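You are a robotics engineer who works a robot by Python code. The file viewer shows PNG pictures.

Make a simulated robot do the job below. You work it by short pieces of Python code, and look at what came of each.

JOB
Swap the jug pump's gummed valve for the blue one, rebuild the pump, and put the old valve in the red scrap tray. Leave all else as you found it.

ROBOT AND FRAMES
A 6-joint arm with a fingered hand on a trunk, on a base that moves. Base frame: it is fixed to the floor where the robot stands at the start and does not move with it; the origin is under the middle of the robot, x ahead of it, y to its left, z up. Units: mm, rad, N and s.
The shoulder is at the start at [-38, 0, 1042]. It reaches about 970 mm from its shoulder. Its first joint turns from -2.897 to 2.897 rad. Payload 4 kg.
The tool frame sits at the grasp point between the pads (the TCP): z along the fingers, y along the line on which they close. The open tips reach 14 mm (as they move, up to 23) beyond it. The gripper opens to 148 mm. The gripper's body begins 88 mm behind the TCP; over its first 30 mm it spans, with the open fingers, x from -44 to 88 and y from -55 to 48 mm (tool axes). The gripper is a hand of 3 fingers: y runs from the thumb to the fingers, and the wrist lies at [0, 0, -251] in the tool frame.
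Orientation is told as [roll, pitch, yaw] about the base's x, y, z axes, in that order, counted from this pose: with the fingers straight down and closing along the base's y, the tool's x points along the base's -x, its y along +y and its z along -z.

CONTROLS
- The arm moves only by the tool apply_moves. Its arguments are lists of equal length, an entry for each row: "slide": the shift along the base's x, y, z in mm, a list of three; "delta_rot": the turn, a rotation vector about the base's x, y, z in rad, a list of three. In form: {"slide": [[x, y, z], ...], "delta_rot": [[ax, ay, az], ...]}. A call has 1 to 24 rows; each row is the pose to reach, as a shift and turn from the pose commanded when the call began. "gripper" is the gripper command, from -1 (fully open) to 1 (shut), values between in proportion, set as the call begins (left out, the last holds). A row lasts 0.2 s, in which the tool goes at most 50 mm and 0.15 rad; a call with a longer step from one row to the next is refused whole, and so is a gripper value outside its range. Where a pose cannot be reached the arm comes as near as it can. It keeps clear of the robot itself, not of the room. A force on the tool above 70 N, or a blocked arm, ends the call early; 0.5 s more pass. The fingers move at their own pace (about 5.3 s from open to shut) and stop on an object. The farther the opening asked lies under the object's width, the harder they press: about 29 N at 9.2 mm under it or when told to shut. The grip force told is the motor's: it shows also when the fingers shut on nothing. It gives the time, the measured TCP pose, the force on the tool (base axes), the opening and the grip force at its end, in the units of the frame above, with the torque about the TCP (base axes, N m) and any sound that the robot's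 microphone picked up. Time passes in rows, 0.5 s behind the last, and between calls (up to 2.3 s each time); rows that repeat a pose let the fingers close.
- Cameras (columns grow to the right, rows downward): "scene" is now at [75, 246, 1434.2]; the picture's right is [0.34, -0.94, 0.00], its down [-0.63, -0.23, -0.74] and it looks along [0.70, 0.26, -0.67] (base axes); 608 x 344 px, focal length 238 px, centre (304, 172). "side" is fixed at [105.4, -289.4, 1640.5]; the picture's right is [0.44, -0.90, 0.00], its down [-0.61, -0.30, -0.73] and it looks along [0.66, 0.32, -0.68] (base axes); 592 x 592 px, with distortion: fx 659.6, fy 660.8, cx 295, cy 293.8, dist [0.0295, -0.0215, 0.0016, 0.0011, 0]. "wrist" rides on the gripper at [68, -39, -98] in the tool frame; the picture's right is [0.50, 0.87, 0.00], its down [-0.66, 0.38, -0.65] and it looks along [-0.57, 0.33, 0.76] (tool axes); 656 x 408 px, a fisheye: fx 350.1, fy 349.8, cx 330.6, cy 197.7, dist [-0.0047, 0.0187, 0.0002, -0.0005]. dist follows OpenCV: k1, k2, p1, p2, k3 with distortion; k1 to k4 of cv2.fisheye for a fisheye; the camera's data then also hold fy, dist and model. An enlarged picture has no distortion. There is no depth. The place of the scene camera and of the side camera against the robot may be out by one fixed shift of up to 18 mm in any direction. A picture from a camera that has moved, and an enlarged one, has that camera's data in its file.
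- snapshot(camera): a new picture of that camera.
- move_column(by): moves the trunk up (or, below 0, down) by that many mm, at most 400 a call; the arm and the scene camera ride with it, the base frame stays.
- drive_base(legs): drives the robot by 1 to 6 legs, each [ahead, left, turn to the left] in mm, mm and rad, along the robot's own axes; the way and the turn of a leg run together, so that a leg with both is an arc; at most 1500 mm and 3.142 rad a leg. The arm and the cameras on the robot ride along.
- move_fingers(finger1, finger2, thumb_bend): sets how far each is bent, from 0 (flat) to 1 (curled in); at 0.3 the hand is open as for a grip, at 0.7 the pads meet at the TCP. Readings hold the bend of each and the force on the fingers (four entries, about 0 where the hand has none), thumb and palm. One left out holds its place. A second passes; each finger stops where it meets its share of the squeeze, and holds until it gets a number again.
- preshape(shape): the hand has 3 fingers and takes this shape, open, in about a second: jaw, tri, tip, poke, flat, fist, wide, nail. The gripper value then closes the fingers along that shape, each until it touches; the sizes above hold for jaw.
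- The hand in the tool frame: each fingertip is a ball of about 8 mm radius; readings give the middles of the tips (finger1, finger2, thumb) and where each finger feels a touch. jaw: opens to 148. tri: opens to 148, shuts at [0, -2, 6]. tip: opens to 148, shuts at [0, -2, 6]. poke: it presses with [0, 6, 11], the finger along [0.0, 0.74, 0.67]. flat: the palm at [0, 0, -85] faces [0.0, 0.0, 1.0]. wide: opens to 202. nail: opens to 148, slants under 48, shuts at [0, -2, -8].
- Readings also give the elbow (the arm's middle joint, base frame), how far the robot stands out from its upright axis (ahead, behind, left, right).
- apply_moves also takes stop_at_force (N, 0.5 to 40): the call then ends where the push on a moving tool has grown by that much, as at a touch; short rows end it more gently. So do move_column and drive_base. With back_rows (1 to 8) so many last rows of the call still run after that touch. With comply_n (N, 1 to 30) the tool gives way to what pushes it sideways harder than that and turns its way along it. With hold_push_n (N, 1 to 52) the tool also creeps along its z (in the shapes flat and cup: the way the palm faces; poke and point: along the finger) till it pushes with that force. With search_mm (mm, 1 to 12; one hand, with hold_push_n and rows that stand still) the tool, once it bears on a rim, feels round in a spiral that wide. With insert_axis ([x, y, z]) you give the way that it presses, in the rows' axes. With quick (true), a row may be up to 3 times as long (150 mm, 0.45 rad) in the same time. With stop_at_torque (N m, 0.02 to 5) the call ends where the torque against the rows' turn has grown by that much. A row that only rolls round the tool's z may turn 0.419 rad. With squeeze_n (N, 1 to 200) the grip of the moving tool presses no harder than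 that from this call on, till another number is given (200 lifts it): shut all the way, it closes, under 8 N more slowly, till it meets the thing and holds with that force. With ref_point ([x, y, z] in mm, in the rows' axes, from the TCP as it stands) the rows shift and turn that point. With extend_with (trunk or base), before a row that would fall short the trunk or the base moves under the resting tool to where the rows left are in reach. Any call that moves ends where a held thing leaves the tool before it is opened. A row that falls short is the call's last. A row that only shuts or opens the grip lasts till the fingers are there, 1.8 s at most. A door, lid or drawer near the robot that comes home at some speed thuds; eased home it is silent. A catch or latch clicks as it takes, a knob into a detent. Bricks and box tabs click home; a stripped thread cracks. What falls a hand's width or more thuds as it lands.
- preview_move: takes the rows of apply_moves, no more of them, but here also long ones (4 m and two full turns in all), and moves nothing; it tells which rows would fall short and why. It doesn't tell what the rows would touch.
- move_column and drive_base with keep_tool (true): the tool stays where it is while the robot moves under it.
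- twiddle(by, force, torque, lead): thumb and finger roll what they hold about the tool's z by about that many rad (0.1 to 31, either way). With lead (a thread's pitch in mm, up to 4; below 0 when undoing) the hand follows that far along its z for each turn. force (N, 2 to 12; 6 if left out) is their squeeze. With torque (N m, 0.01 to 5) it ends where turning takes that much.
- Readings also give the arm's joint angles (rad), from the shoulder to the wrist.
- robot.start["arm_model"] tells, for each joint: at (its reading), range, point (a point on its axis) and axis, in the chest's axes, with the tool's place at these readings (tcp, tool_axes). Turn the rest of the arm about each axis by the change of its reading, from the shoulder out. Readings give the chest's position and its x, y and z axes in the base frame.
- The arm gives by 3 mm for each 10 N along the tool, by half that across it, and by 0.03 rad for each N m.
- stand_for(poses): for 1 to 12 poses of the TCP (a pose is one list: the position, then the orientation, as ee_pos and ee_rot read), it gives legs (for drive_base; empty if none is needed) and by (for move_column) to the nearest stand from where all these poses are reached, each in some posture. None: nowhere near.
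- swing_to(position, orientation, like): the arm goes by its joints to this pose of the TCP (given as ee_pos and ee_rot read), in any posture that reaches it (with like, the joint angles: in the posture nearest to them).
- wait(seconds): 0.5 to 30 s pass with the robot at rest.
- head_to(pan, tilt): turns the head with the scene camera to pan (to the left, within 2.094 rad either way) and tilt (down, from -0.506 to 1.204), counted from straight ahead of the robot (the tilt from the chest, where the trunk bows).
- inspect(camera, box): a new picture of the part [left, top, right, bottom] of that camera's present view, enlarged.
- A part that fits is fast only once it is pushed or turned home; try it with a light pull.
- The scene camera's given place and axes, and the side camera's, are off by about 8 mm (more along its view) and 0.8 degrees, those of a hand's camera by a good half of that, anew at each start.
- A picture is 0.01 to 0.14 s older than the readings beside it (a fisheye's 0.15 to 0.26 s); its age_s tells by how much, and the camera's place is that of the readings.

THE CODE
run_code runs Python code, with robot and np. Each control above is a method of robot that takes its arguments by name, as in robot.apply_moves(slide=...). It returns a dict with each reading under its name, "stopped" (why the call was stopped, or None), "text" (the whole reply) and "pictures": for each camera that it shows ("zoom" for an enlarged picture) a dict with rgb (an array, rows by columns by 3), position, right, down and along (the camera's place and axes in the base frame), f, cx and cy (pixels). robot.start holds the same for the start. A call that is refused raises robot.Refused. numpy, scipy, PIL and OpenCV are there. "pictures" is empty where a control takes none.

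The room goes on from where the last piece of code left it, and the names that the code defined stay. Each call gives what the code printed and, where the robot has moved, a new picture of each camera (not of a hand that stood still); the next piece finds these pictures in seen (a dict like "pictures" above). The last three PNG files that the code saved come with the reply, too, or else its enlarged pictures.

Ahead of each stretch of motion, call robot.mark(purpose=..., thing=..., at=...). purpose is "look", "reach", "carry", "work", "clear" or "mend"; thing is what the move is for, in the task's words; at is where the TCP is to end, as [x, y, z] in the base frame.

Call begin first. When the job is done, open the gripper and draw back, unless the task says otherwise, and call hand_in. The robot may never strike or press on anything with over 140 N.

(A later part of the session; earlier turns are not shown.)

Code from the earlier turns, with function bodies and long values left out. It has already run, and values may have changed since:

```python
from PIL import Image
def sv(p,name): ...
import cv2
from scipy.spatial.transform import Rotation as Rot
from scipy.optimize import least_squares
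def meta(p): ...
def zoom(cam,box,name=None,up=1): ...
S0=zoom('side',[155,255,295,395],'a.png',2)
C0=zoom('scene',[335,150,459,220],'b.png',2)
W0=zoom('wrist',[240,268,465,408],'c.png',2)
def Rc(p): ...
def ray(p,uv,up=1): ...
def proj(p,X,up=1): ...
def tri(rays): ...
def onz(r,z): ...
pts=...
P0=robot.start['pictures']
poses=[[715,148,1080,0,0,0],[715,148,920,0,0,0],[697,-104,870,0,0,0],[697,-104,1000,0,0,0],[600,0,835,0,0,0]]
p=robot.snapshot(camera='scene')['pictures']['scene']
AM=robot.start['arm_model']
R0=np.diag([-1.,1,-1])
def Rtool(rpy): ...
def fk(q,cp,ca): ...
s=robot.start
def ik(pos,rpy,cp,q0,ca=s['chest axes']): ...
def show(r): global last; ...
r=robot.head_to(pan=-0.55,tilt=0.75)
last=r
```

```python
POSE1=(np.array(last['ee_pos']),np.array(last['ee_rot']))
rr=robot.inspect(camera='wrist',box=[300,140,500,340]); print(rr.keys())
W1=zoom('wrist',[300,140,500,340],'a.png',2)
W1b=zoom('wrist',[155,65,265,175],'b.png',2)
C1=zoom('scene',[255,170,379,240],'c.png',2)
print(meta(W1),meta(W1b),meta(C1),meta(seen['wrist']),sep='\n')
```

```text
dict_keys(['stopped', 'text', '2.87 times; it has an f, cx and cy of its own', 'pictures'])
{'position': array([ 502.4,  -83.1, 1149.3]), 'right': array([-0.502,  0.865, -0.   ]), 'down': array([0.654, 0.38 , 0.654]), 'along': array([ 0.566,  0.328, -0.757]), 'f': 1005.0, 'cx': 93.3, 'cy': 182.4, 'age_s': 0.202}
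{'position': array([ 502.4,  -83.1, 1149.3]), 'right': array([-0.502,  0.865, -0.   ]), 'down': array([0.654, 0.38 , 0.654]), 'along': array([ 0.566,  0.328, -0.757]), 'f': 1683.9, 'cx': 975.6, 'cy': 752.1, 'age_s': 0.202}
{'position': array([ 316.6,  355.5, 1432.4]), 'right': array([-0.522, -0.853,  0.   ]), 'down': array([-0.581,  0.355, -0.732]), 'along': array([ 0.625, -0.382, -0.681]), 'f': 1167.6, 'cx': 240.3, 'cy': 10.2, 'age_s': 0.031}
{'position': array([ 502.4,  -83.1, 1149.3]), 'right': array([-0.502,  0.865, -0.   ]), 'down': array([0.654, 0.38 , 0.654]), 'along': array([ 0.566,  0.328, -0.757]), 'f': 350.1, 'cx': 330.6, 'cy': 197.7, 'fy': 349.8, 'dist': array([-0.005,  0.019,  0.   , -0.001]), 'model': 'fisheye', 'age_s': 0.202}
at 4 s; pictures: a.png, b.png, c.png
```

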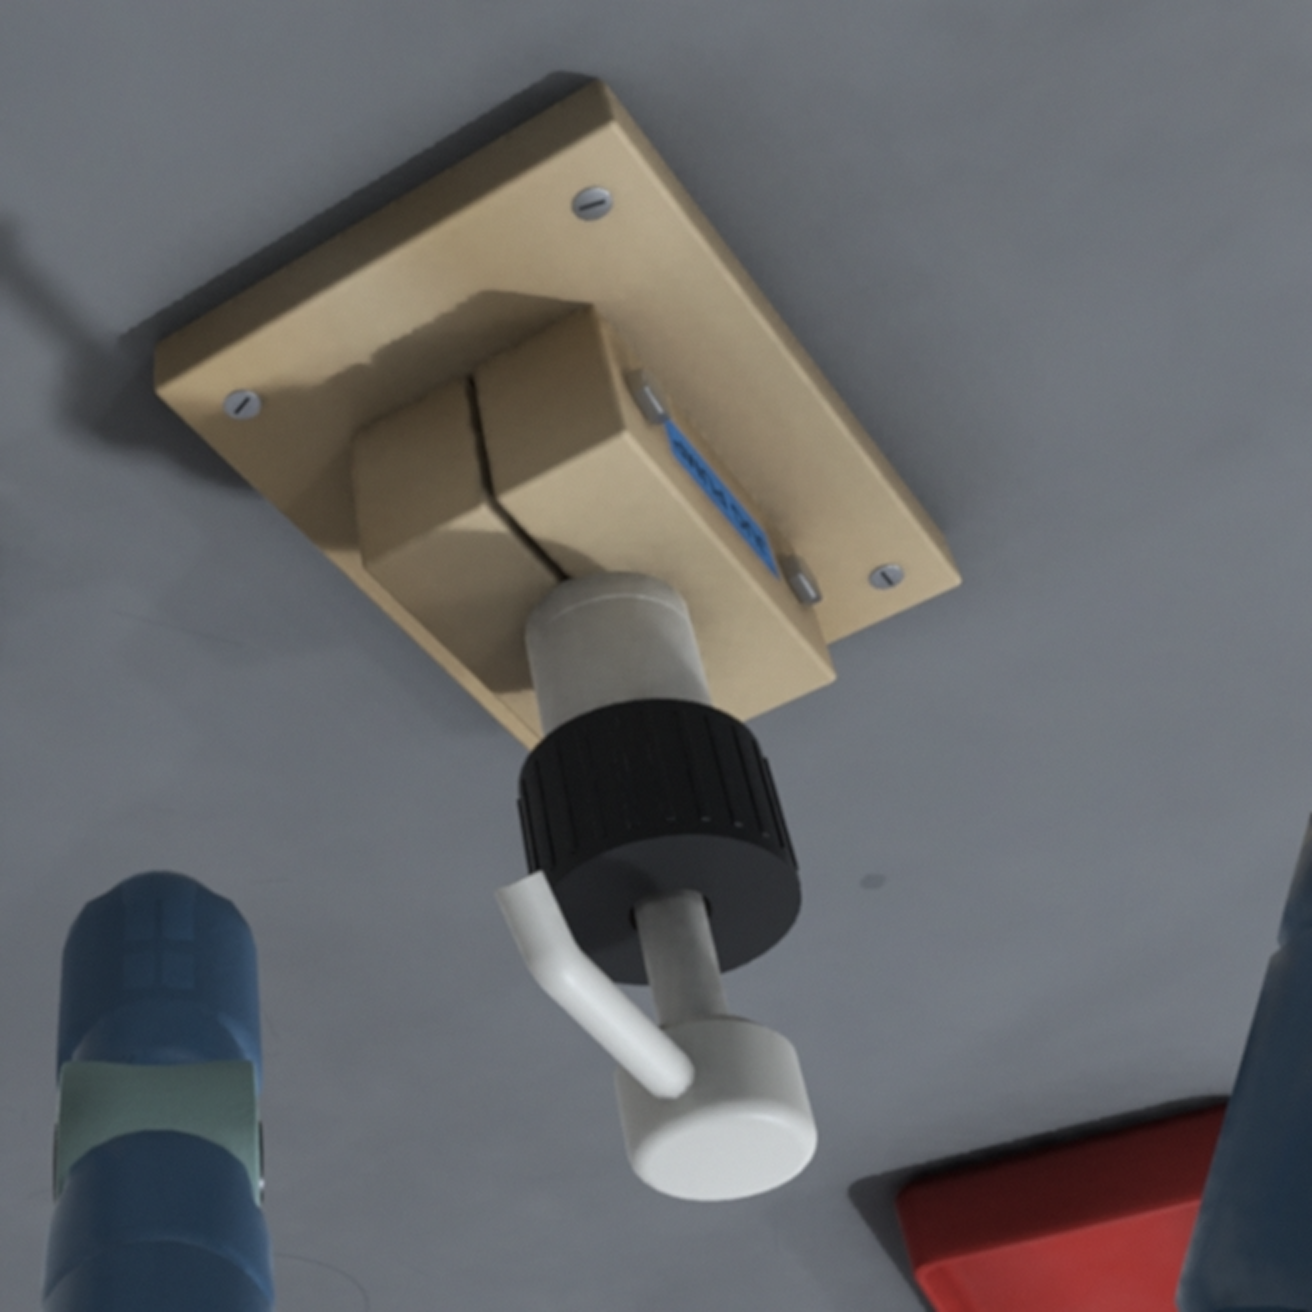

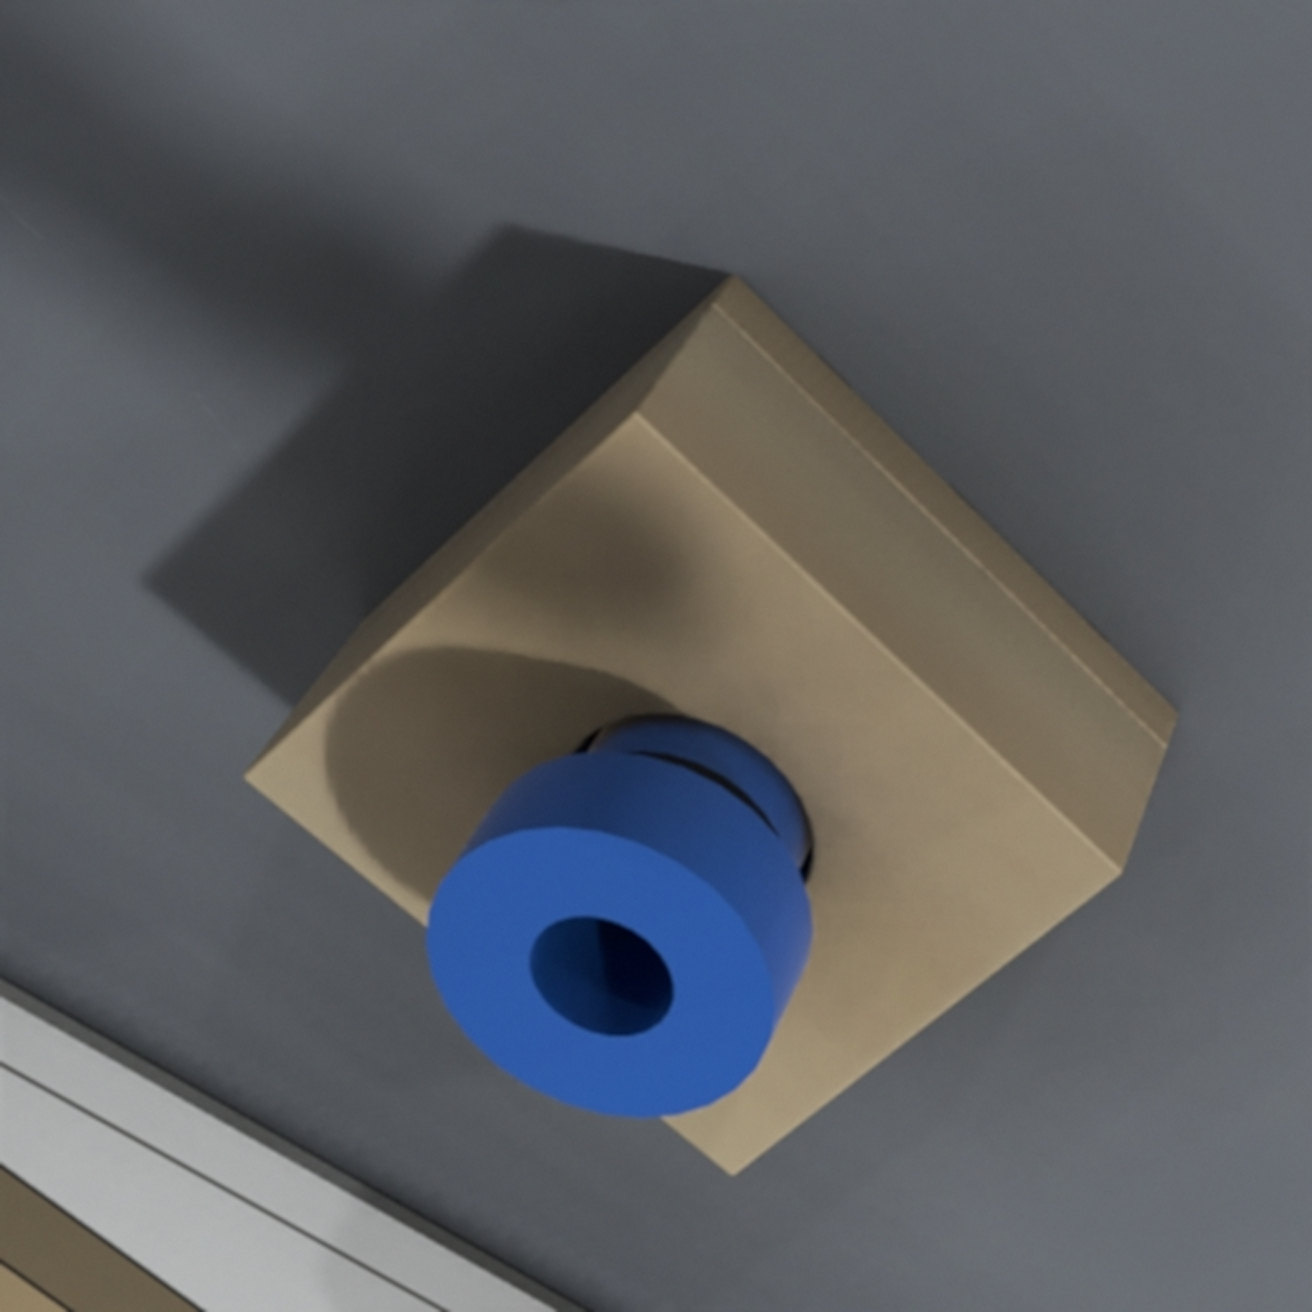

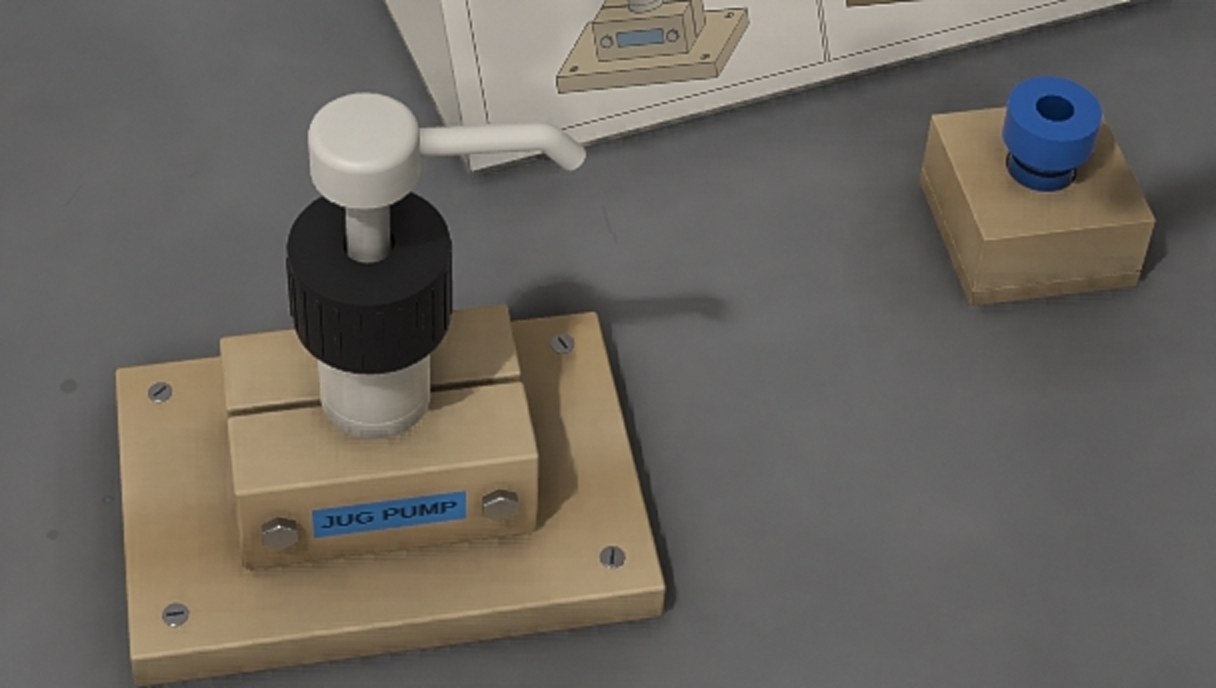

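```python
S1b=zoom('side',[300,340,400,440],'a.png',2)
S1f=zoom('side',[195,280,365,450],'b.png',2)
C1f=zoom('scene',[330,135,462,210],'c.png',2)
```

```text
at 4 s; pictures: a.png, b.png, c.png
```

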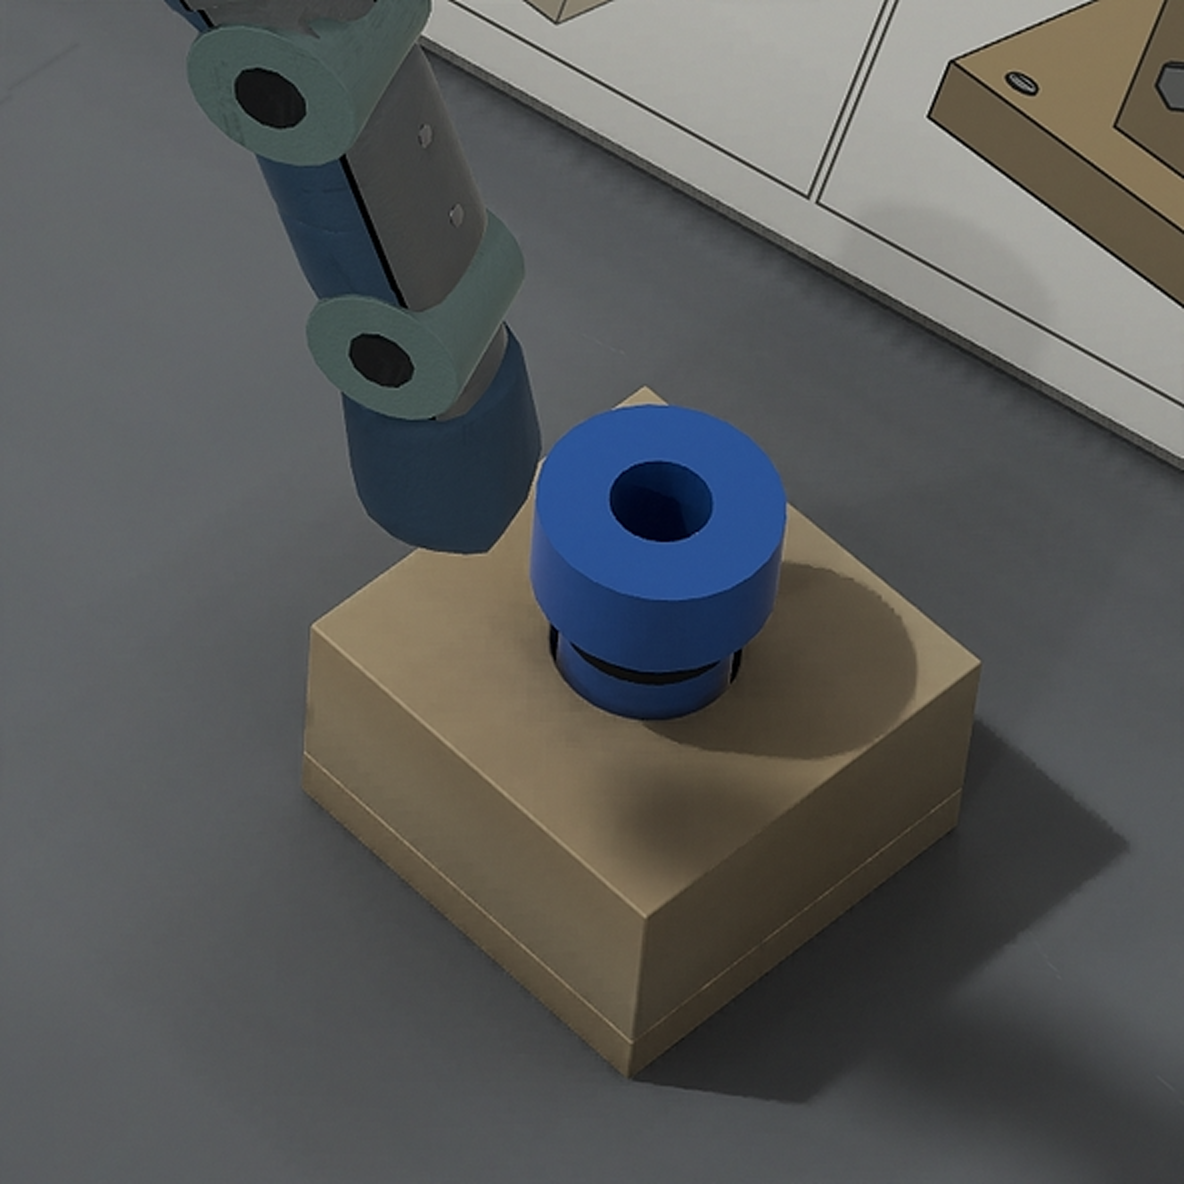

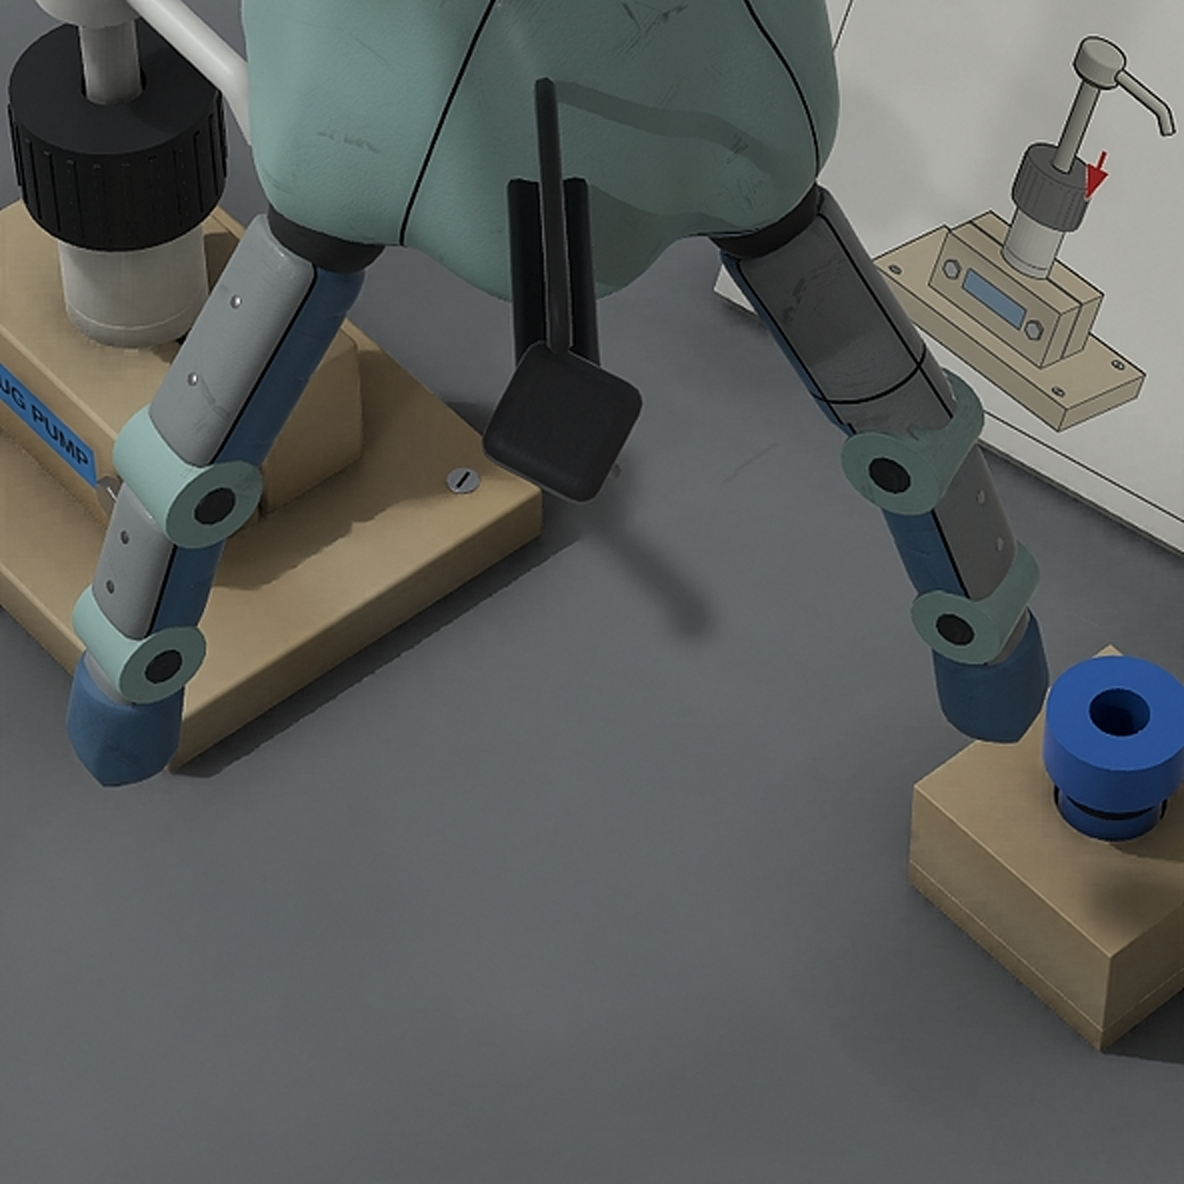

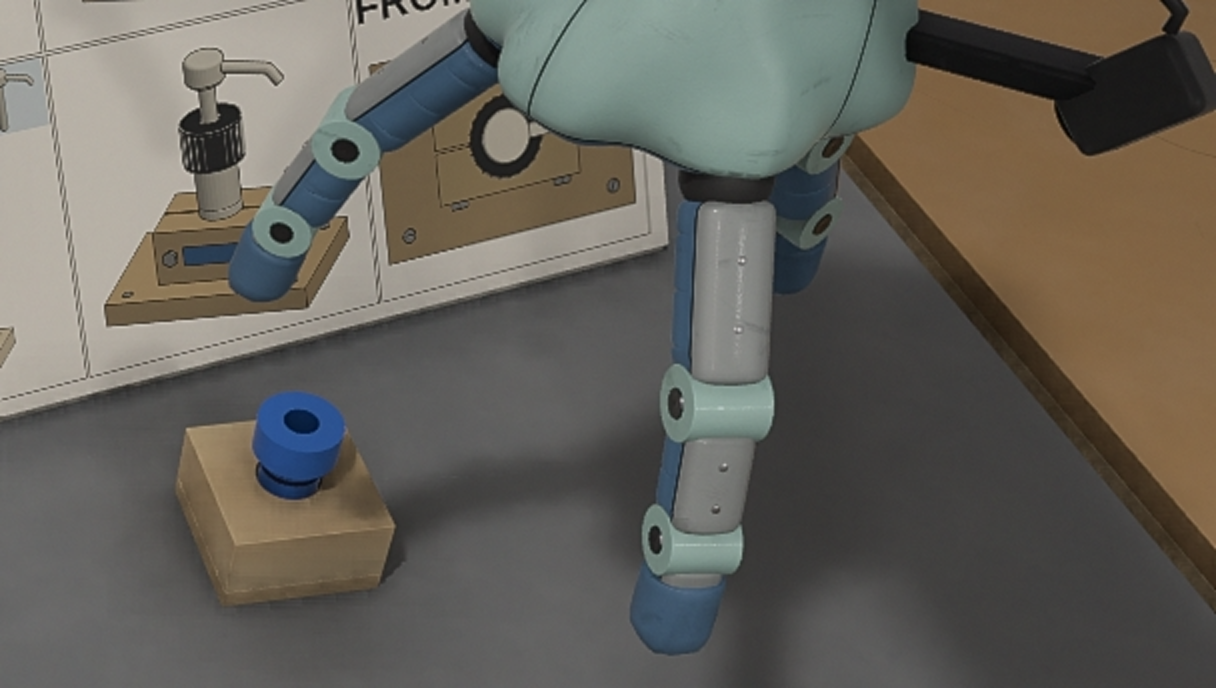

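```python
def blob(p,uv,rad,up=1,thr=None):
    g=p['rgb'].astype(float)[...,1]; u,v=[int(round((a+.5)/up-.5)) for a in uv]
    x0,y0=max(u-rad,0),max(v-rad,0); s=g[y0:v+rad+1,x0:u+rad+1]
    t=thr or (np.median(g[v-1:v+2,u-1:u+2])+np.percentile(s,65))/2
    n,l=cv2.connectedComponents((s<t).astype(np.uint8)); m=l==l[v-y0,u-x0]
    ys,xs=np.nonzero(m); return ((xs.mean()+x0+.5)*up-.5,(ys.mean()+y0+.5)*up-.5),m.sum()
OBS=[] # cam, shot, name, pos,R, dir in cam, sigma(rad)
POSES={0:(np.array(s['ee_pos']),np.array(s['ee_rot'])),1:POSE1}
def add(cam,shot,p,d,up=2,sig=1.5):
    for k,uv in d.items():
        o,dd=ray(p,uv,up); OBS.append((cam,shot,k,o,Rc(p),Rc(p).T@dd,max(sig/up/p['f'],2.5e-4 if cam=='side' else 6e-4)))
for i,(c,p) in enumerate([('side',S0),('scene',C0),('wrist',W0)]):
    add(c,0,p,{k:v[i] for k,v in pts.items() if k.startswith('scr')},2,1)
    add(c,0,p,{k:v[i] for k,v in pts.items() if not k.startswith('scr') and k!='tip'},2,3)
add('wrist',0,W0,{'blue':(266,497),'hFR':(281,338),'hBR':(141,405),'hFRb':(290,247)},2,2)
add('wrist',1,W1,{'scrFL':(886,576),'scrFR':(592,203),'scrBR':(242,405)},2,1)
add('wrist',1,W1,{'headtop':(723,1156),'blkFR':(626,430),'blkFL':(836,678),'blkBR':(366,567),'plFRtop':(614,119),'plFRbot':(601,79),'plBRtop':(156,390),'plFLtop':(962,580)},2,3)
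add('wrist',1,W1b,{'blue':(602,975),'hFR':(637,413),'hBR':(244,776),'hFL':(1121,873),'hBL':(734,1176),'hFRb':(735,274)},2,2)
add('scene',1,C1,{'scrFL':(175,614),'scrFR':(612,557),'scrBR':(562,343),'scrBL':(160,392)},2,1)
add('scene',1,C1,{'headtop':(363,127),'blkFR':(537,455),'blkFL':(236,493),'blkBR':(507,306),'plFRtop':(663,587),'plFRbot':(662,614),'plBRtop':(596,313),'plFLtop':(133,659)},2,3)
add('scene',1,C1,{'blue':(1055,108),'hFR':(1154,220),'hFL':(984,239),'hBL':(933,115),'hFRb':(1137,285)},2,1.5)
add('side',1,S1b,{'blue':(661,501),'hFR':(647,917),'hBR':(981,661),'hFL':(312,627),'hBL':(645,386),'hFRb':(630,1079)},2,2)
Wf=seen['wrist']
d={}
for k,uv in {'H_t_P_+':(85,184),'H_t_D_+':(104,103),'H_1_P_-':(561,181),'H_1_D_-':(540,100)}.items():
    d[k],n=blob(Wf,uv,17 if 'P' in k else 13); print(k,d[k],n)
add('wrist',1,Wf,d,1,.7)
add('side',1,S1f,{'H_t_P_+':(889,475),'H_t_D_+':(955,629),'H_1_P_-':(215,506),'H_1_D_-':(163,666)},2,2.5)
add('scene',1,C1f,{'H_2_P_-':(0,0)} and {'H_2_P_-':(345,150),'H_2_D_-':(281,232),'H_1_P_+':(676,404),'H_1_D_+':(656,540),'H_t_D_+':(822,223)},2,2)
ANG={'t':-90,'1':30,'2':150}
def handpt(k,h):
    _,f,j,sg=k.split('_'); a=np.radians(ANG[f]); r,w,z=h[:3] if j=='P' else h[3:6]
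    w=w if sg=='+' else -w
    return np.array([r*np.cos(a)-w*np.sin(a),r*np.sin(a)+w*np.cos(a),z])
CAMS=['wrist','scene','side']
EXTRA=[]
def BA(verbose=True):
    global CAL,PT,SH,HP
    names=sorted({o[2] for o in OBS if not o[2].startswith('H_')}); shots=sorted({(o[0],o[1]) for o in OBS if o[0]!='side'})
    X0=[tri([(o[3],o[4]@o[5]) for o in OBS if o[2]==n])[0] for n in names]
    x0=np.r_[np.zeros(21),[68,10,-35,79,9,-12],np.zeros(6*len(shots)),np.ravel(X0)]
    def un(x):
        return {c:x[6*i:6*i+6] for i,c in enumerate(CAMS)},x[18:21],x[21:27],{k:x[27+6*i:33+6*i] for i,k in enumerate(shots)},{n:x[27+6*len(shots)+3*i:][:3] for i,n in enumerate(names)}
    def f(x,det=False):
        cal,odo,h,sh,P=un(x); res=[]
        Rm={c:Rot.from_rotvec(cal[c][3:]/1000).as_matrix() for c in CAMS}; Rs={k:Rot.from_rotvec(v[3:]/1000).as_matrix() for k,v in sh.items()}
        Ro=Rot.from_rotvec([0,0,odo[2]/1000]).as_matrix()
        for c,st,k,o,R,d,sg in OBS:
            o2=o+R@cal[c][:3]; R2=R@Rm[c]
            if c!='side':
                o2=o2+sh[(c,st)][:3]; R2=Rs[(c,st)]@R2
                if st==0: o2=Ro@o2+[odo[0],odo[1],0]; R2=Ro@R2
            X=P[k] if k in P else POSES[st][0]+Rtool(POSES[st][1])@handpt(k,h)
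            if c=='wrist' and k not in P:
                v=(RWT@Rm[c]).T@(handpt(k,h)-PWT-RWT@cal[c][:3])
            else: v=R2.T@(X-o2)
            e=(v/np.linalg.norm(v)-d)/sg; res.append(e)
            if det and np.linalg.norm(e)>2: print(c,st,k,round(np.linalg.norm(e),1))
        res+= [cal['wrist']/[4,4,5,8,8,8],cal['scene']/[12,12,14,14,14,14],cal['side']/[12,12,14,14,14,14],odo/[3,3,3]]
        res+= [v/[.6,.6,.6,1,1,1] for v in sh.values()]
        for g in (['scrFL','scrFR','scrBR','scrBL'],['hFR','hBR','hFL','hBL'],['blkFR','blkFL','blkBR'],['plFRtop','plBRtop','plFLtop'],['plFRbot','hFRb']):
            z=np.array([P[n][2] for n in g]); res.append((z-z.mean())/(.3 if len(g)<4 else .1))
        res.append((P['hFR']-P['hFRb'])[:2]/.2)
        res.append((P['headtop']-(P['scrFL']+P['scrBR'])/2)[:2]/.5)
        for e in EXTRA: res.append(np.atleast_1d(e(P)))
        return np.concatenate(res)
    r=least_squares(f,x0,loss='soft_l1',f_scale=2); f(r.x,True)
    CAL,odo,HP,SH,PT=un(r.x); sd=un(np.sqrt(np.diag(np.linalg.inv(r.jac.T@r.jac))))
    print('cost',r.cost,len(OBS),'odo',odo,'hand',HP)
    for c in CAMS: print(c,CAL[c],sd[0][c])
    if verbose:
        for n in names: print(n,PT[n],sd[4][n])
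    print('pump axis',(PT['scrFL']+PT['scrBR']+PT['scrFR']+PT['scrBL'])/4,'holder',(PT['hFL']+PT['hBR']+PT['hFR']+PT['hBL'])/4)
for st,p in ((0,W0),(1,W1)):
    Rt=Rtool(POSES[st][1]); print(Rt.T@(p['position']-POSES[st][0]),(Rt.T@Rc(p)).T)
Rt=Rtool(POSES[0][1]); RWT=Rt.T@Rc(W0); PWT=np.array([68,-39.2,-98.3])
BA()
```

```text
H_t_P_+ (np.float64(85.39082568807339), np.float64(184.08440366972476)) 545
H_t_D_+ (np.float64(104.55714285714285), np.float64(103.18571428571428)) 210
H_1_P_- (np.float64(560.5175438596491), np.float64(180.9157894736842)) 570
H_1_D_- (np.float64(539.2592592592592), np.float64(99.6574074074074)) 216
[ 67.962 -38.368 -98.4  ] [[ 0.501  0.865  0.   ]
 [-0.655  0.38  -0.653]
 [-0.566  0.327  0.757]]
[ 69.439 -38.931 -98.5  ] [[ 0.501  0.865  0.   ]
 [-0.655  0.379 -0.654]
 [-0.566  0.327  0.757]]
cost 19.586623733745093 90 odo [-2.775 -2.36  -0.27 ] hand [ 67.287   8.845 -45.087  79.364   8.306 -12.97 ]
wrist [ 1.833 -2.923 -2.283  3.31   5.817  7.117] [0.322 2.837 3.273 1.928 2.423 1.364]
scene [-2.993 -9.079  1.332  4.782 -0.95  -3.34 ] [2.388 3.482 3.57  2.596 3.535 1.868]
side [11.922  1.587 -4.582 -2.492 -1.084 -3.842] [2.026 3.572 3.975 2.333 2.679 1.574]
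blkBR [733.684  95.906 869.568] [1.235 0.985 4.627]
blkFL [713.016 201.69  869.572] [1.207 1.253 4.629]
blkFR [678.616 118.624 869.557] [1.034 0.972 4.624]
blue [ 705.475 -106.987  877.117] [1.065 0.783 4.593]
hBL [744.944 -90.289 848.636] [1.216 0.858 4.61 ]
hBR [ 721.844 -146.232  848.63 ] [1.138 0.933 4.61 ]
hFL [689.208 -67.469 848.62 ] [0.997 0.751 4.61 ]
hFR [ 666.078 -123.23   848.622] [0.929 0.814 4.609]
hFRb [ 666.017 -123.279  814.841] [0.941 0.836 4.665]
headtop [723.757 148.918 984.991] [1.091 1.008 4.483]
plBRtop [743.76   53.563 829.883] [1.338 0.961 4.695]
plFLtop [702.737 244.431 829.846] [1.281 1.429 4.698]
plFRbot [641.819  95.526 815.045] [0.98  0.96  4.671]
plFRtop [641.787  95.44  829.8  ] [0.987 0.93  4.689]
scrBL [788.132 194.591 831.069] [1.58  1.349 4.665]
scrBR [737.403  70.939 831.073] [1.166 0.889 4.664]
scrFL [709.614 227.112 831.076] [1.151 1.285 4.666]
scrFR [658.561 103.238 831.059] [0.917 0.874 4.662]
pump axis [723.427 148.97  831.069] holder [ 705.518 -106.805  848.627]
at 4 s; pictures: none, as the robot has not moved
```

```python
def fix(p,cam,shot=None):
    q=dict(p); R=Rc(p); o=p['position']+R@CAL[cam][:3]; R=R@Rot.from_rotvec(CAL[cam][3:]/1000).as_matrix()
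    if (cam,shot) in SH: v=SH[(cam,shot)]; o=o+v[:3]; R=Rot.from_rotvec(v[3:]/1000).as_matrix()@R
    q['position']=o; q['right'],q['down'],q['along']=R.T; return q
def circ(c,r,ax=(0,0,1),n=72):
    ax=np.array(ax,float);ax/=np.linalg.norm(ax); a=np.cross(ax,[0.3,1,0.1]);a/=np.linalg.norm(a);b=np.cross(ax,a)
    t=np.linspace(0,2*np.pi,n+1)[:,None]; return np.array(c)+r*(np.cos(t)*a+np.sin(t)*b)
def draw(q,curves,name,up=2,gam=1):
    im=cv2.resize(q['rgb'],None,fx=up,fy=up,interpolation=cv2.INTER_CUBIC)
    if gam!=1: im=(255*(im/255)**gam).astype(np.uint8)
    for c in curves: cv2.polylines(im,[np.round(proj(q,c,up)*16).astype(np.int32)],False,(255,60,0),1,cv2.LINE_AA,4)
    Image.fromarray(im).save(name)
tips=POSE1[0]+np.array(last['fingertips'])@Rtool(POSE1[1]).T
for q,n in ((fix(S1f,'side'),'a.png'),(fix(C1f,'scene',1),'b.png'),(fix(Wf,'wrist',1),'c.png')):
    draw(q,[circ(t,8,t-q['position']) for t in tips],n)
```

```text
at 4 s; pictures: a.png, b.png, c.png
```

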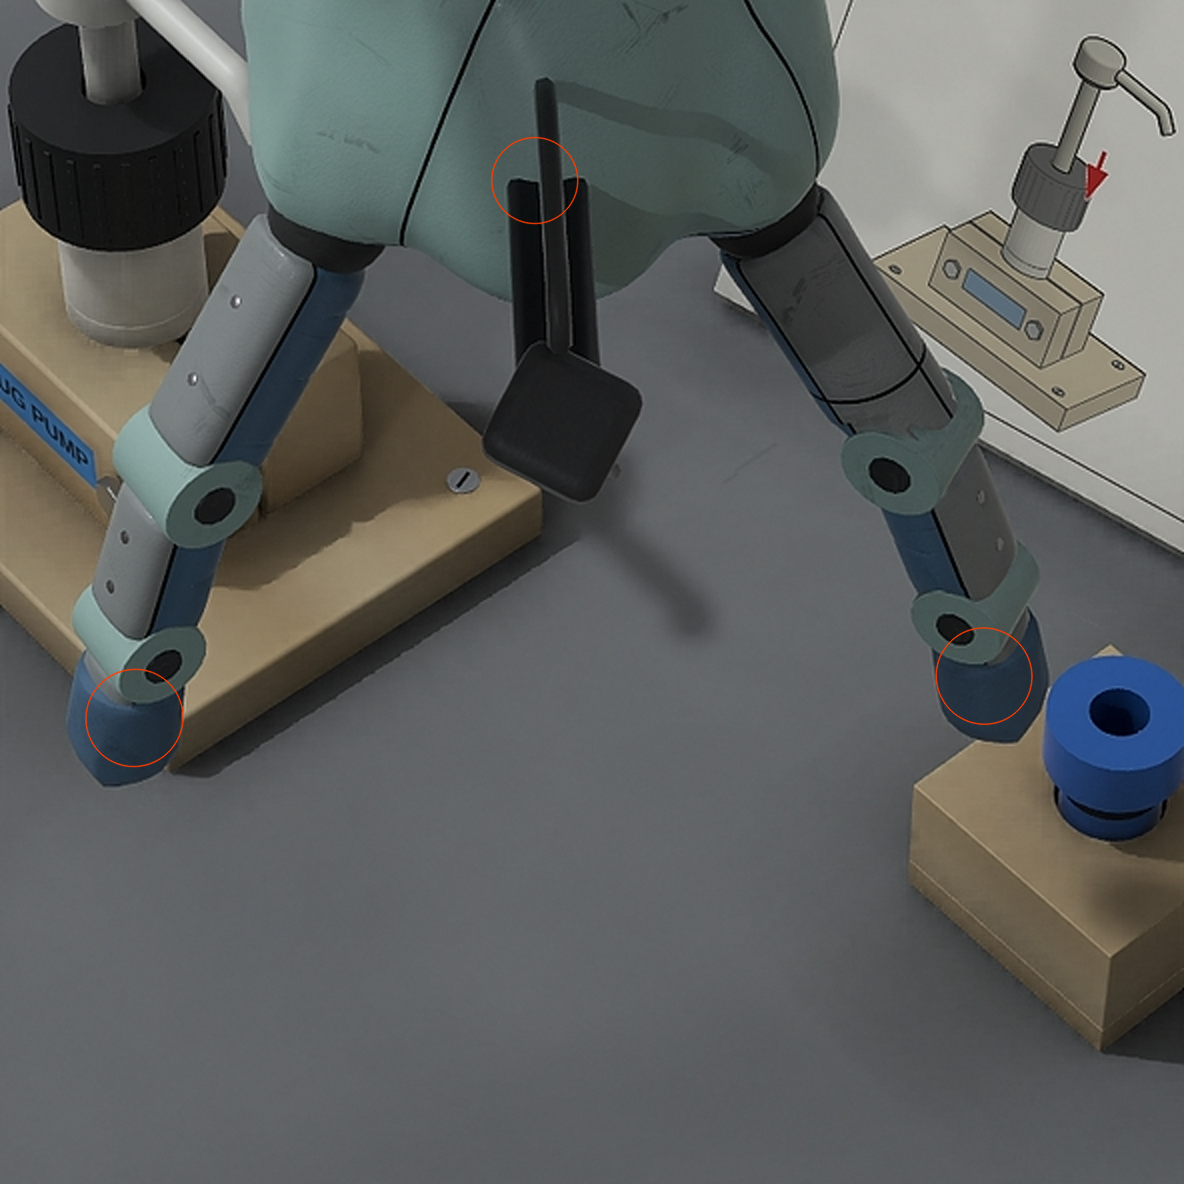

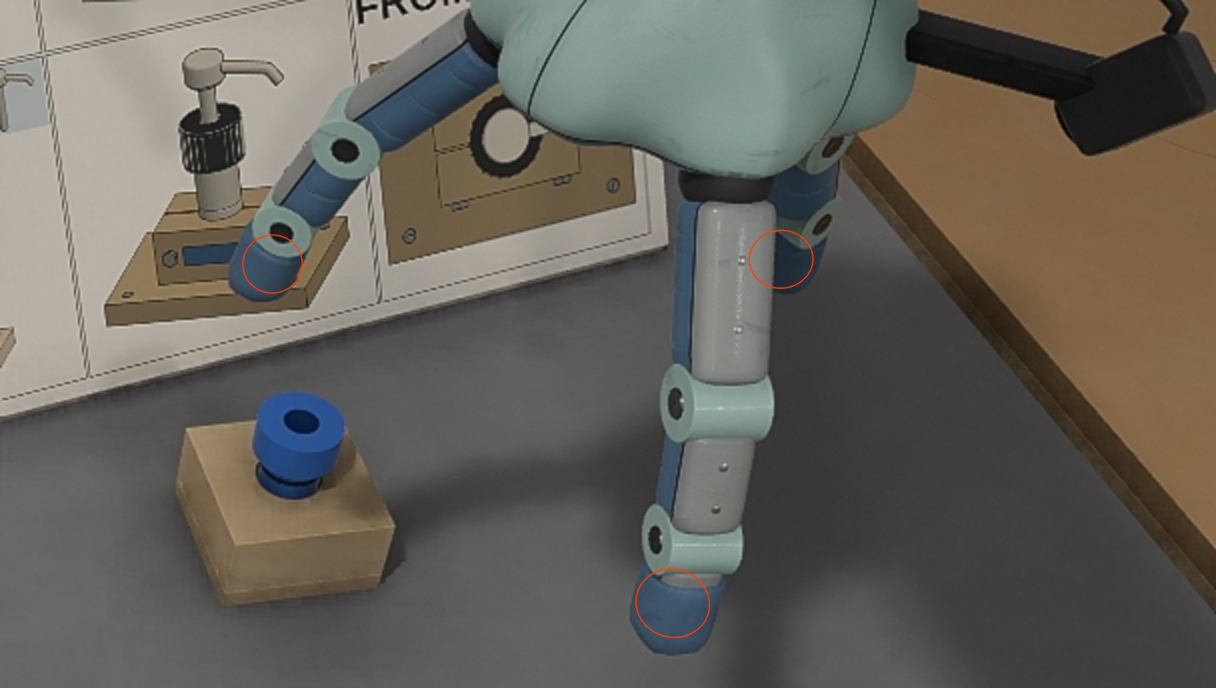

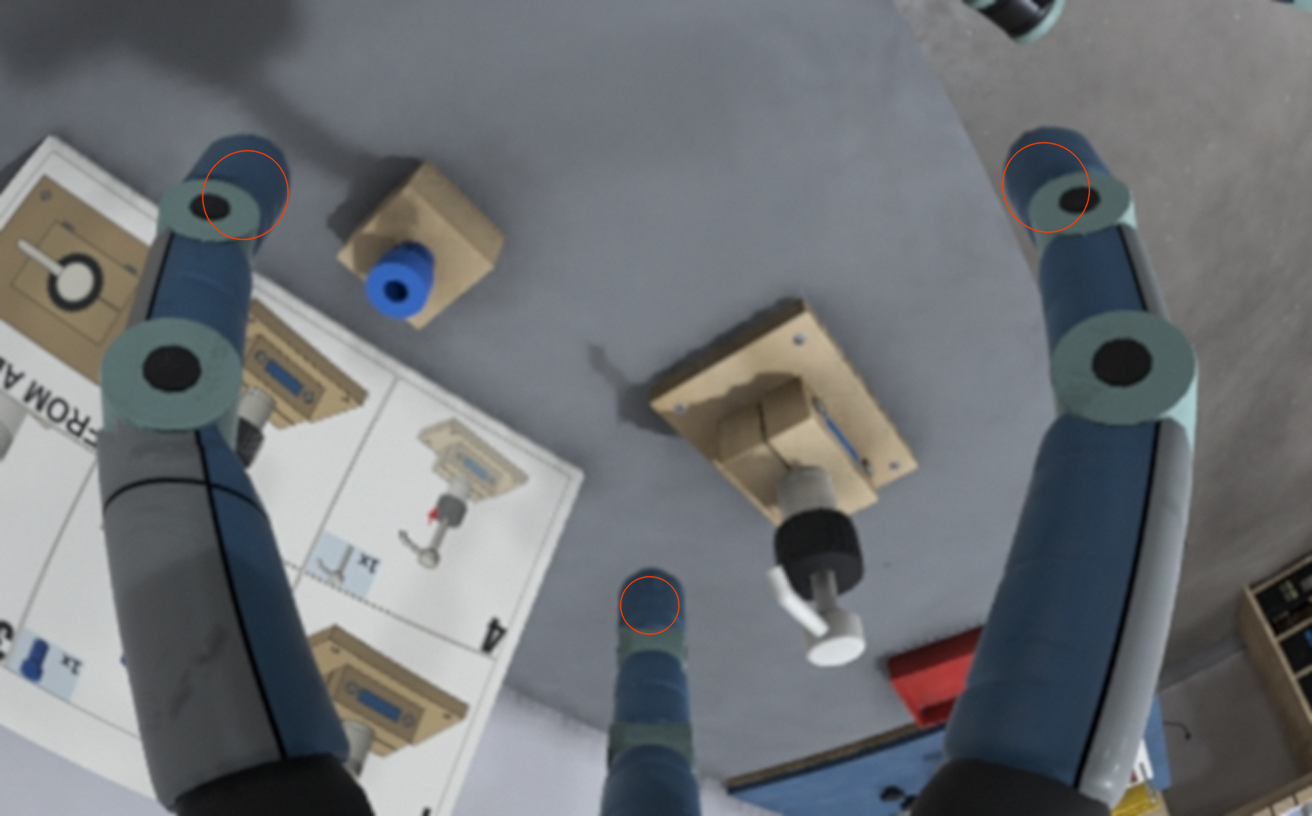

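```python
AX=np.array([723.5,149.0]); HX=np.array([705.5,-106.9])
qs=fix(S0,'side'); qb=fix(S1b,'side')
def rad(q,uv,ax,up=2):
    o,d=ray(q,uv,up); n=np.cross(d,[0,0,1]);n/=np.linalg.norm(n); return (np.r_[ax,0]-o)@n
def zfront(q,uv,ax,r,up=2):
    o,d=ray(q,uv,up); a=d[:2]@d[:2]; b=2*d[:2]@(o[:2]-ax); c=(o[:2]-ax)@(o[:2]-ax)-r*r
    t=(-b-np.sqrt(b*b-4*a*c))/2/a; return (o+t*d)[2]
for n,a,b in [('head',(370,135),(540,125)),('stem',(439,285),(506,280)),('collar',(349,320),(607,305)),('body',(413,540),(588,530))]:
    print(n,rad(qs,a,AX),rad(qs,b,AX),abs(rad(qs,a,AX)-rad(qs,b,AX)))
for n,a,b in [('vhead',(536,500),(786,505)),('bore',(610,501),(713,501)),('vbody',(558,660),(730,670)),('hole',(549,640),(742,655))]:
    print(n,rad(qb,a,HX),rad(qb,b,HX),abs(rad(qb,a,HX)-rad(qb,b,HX)))
print('head bottom',zfront(qs,(462,242),AX,15.5),'collar top',zfront(qs,(482,396),AX,23.5),'collar bot',zfront(qs,(492,515),AX,23.5),'body bot',zfront(qs,(508,632),AX,17))
print('v top',zfront(qb,(660,600),HX,15.5),'v head bot',zfront(qb,(655,671),HX,15.5))
print('spout',tri([ray(qs,(661,376),2),ray(fix(W1,'wrist',1),(520,882),2),ray(fix(C1,'scene',1),(577,160),2)]))
cv=[circ([*AX,z],r) for z,r in [(983,15),(965,15),(938,23.5),(908,23.5),(869.6,17)]]
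draw(fix(W1,'wrist',1),cv,'a.png')
```

```text
head 14.76029690221027 -15.464643569360774 30.224940471571045
stem 5.840741598296387 -6.39919321029249 12.239934808588878
collar 22.8985410269687 -24.36840542967547 47.26694645664417
body 16.58475463826678 -16.71715512563604 33.30190976390282
vhead 15.553587814329331 -15.45705481115354 31.010642625482873
bore 6.339370748967319 -6.411186261986279 12.750557010953598
vbody 11.024821886204714 -10.886975690315715 21.911797576520428
hole 12.394443046128655 -12.180321681485598 24.57476472761425
head bottom 969.8604542910759 collar top 939.1849287249375 collar bot 908.6675700296904 body bot 870.5329761145007
v top 876.9553487589411 v head bot 862.8594634199993
spout (array([700.191,  94.015, 965.127]), array([0.393, 0.295, 0.567]))
at 4 s; pictures: a.png
```

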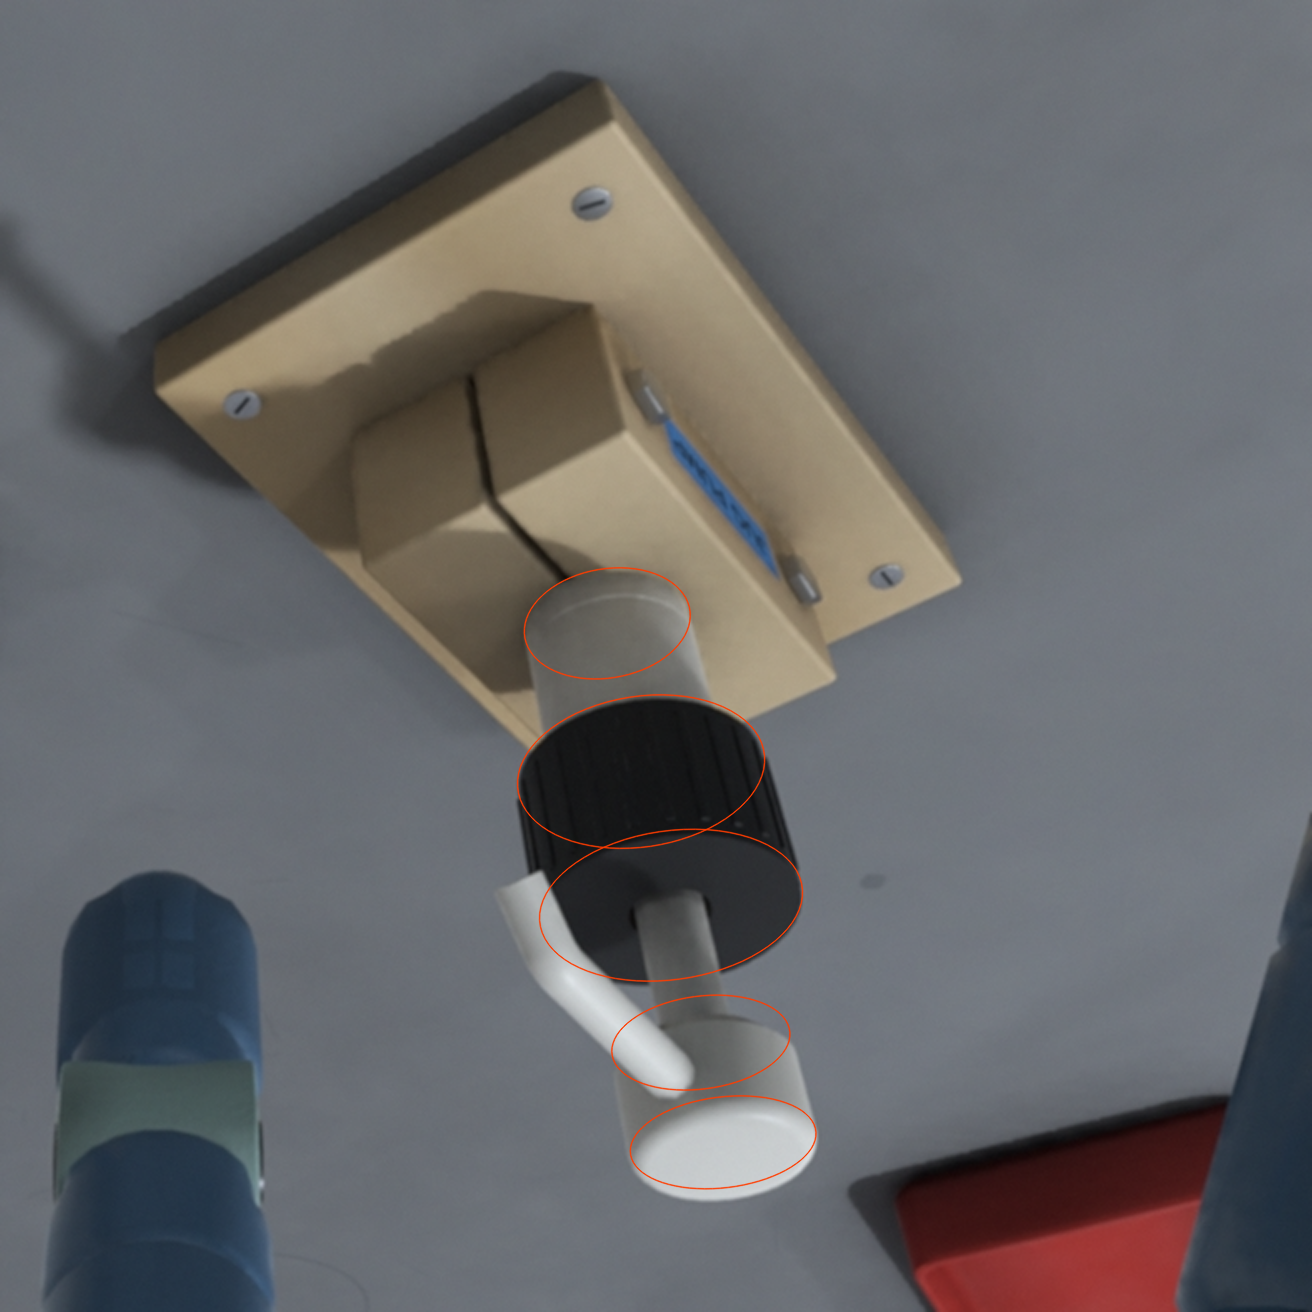

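```python
from scipy.interpolate import PchipInterpolator
CMD=[np.array([571.0,-44.2,1051.0]),Rot.from_euler('xyz',[0,0,0.001])]
def G(w): return float(np.clip(1-w/74,-1,1))
def path(wps,blend=25):
    P=[np.array(w,float) for w in wps]; out=[P[0]]
    for a,b,c in zip(P,P[1:],P[2:]):
        la,lc=np.linalg.norm(b-a),np.linalg.norm(c-b); p=b+(a-b)/la*min(blend,la*.5); q=b+(c-b)/lc*min(blend,lc*.5)
        out+=[(1-t)**2*p+2*t*(1-t)*b+t*t*q for t in np.linspace(0,1,12)]
    out.append(P[-1]); out=np.array(out); sl=np.r_[0,np.cumsum(np.linalg.norm(np.diff(out,axis=0),axis=1))]
    return out,sl
def plan(wps,rot=None,v=40,blend=25,n=None,rwin=(0,1),hold=0):
    out,sl=path([CMD[0]]+list(wps),blend); L=sl[-1]
    R1=CMD[1] if rot is None else (rot if isinstance(rot,Rot) else Rot.from_euler('xyz',rot)); rv=(R1*CMD[1].inv()).as_rotvec()
    for m in ([n] if n else range(2,25-hold)):
        t=np.arange(0,m+1)/m; u=t*t*(3-2*t)
        S=np.array([np.interp(u*L,sl,out[:,i]) for i in range(3)]).T-CMD[0]
        w=np.clip((t-rwin[0])/(rwin[1]-rwin[0]),0,1); w=w*w*(3-2*w); D=w[:,None]*rv
        if np.linalg.norm(np.diff(S,axis=0),axis=1).max()<=v and np.linalg.norm(np.diff(D,axis=0),axis=1).max()<=.148: break
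    S=S[1:].tolist();D=D[1:].tolist()
    return S+[S[-1]]*hold,D+[D[-1]]*hold,R1
KEYS=['t','ee_pos','ee_rot','ft_force','ft_torque','grip_width','grasp_force','finger forces','fingertips']
SKIP=('shape','bend','elbow','trunk travel','robot x','stands out','chest','head pan')
def rep(r):
    global last
    last=r; print(' | '.join(l for l in r['text'].split('\n') if not l.startswith(SKIP)),'| STOP',r['stopped'],'| cmd',CMD[0]); return r
def go(wps,rot=None,v=40,blend=25,n=None,rwin=(0,1),hold=0,**kw):
    S,D,R1=plan(wps,rot,v,blend,n,rwin,hold)
    r=robot.apply_moves(slide=S,delta_rot=D,**kw)
    if r['stopped'] or 'hold_push_n' in kw or 'comply_n' in kw: CMD[0]=np.array(r['ee_pos'],float); CMD[1]=Rot.from_euler('xyz',r['ee_rot'])
    else: CMD[0]=CMD[0]+S[-1]; CMD[1]=R1
    return rep(r)
YAW=-1.45
robot.mark(purpose='reach',thing='blue valve',at=[*HX,882])
r=go([[700,-104,960],[*HX,915]],rot=[0,0,YAW],blend=60,gripper=G(54))
```

```text
t: 7.3 | ee_pos: [704.8, -106.5, 913.6] | ee_rot: [-0.002, -0.005, -1.448] | ft_force: [0.3, -0.1, -0.3] | ft_torque: [-0.01, 0.01, -0.02] | grip_width: 54.1 | grasp_force: 0.1 | finger forces: [0.1, 0.0, 0.1, 0.0, 0.0, 0.1] | fingertips: [[29.9, 16.7, 6.1], [-30.2, 16.9, 6.1], [0.1, -35.1, 6.6]] | joint angles: [0.586, 0.517, 0.0, 1.443, 0.113, 1.028, -0.759] | joints allow a turn about the tool's z of: [3.665, -2.269] | STOP None | cmd [ 705.5 -106.9  915. ]
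at 7 s; pictures: scene, wrist, side
```

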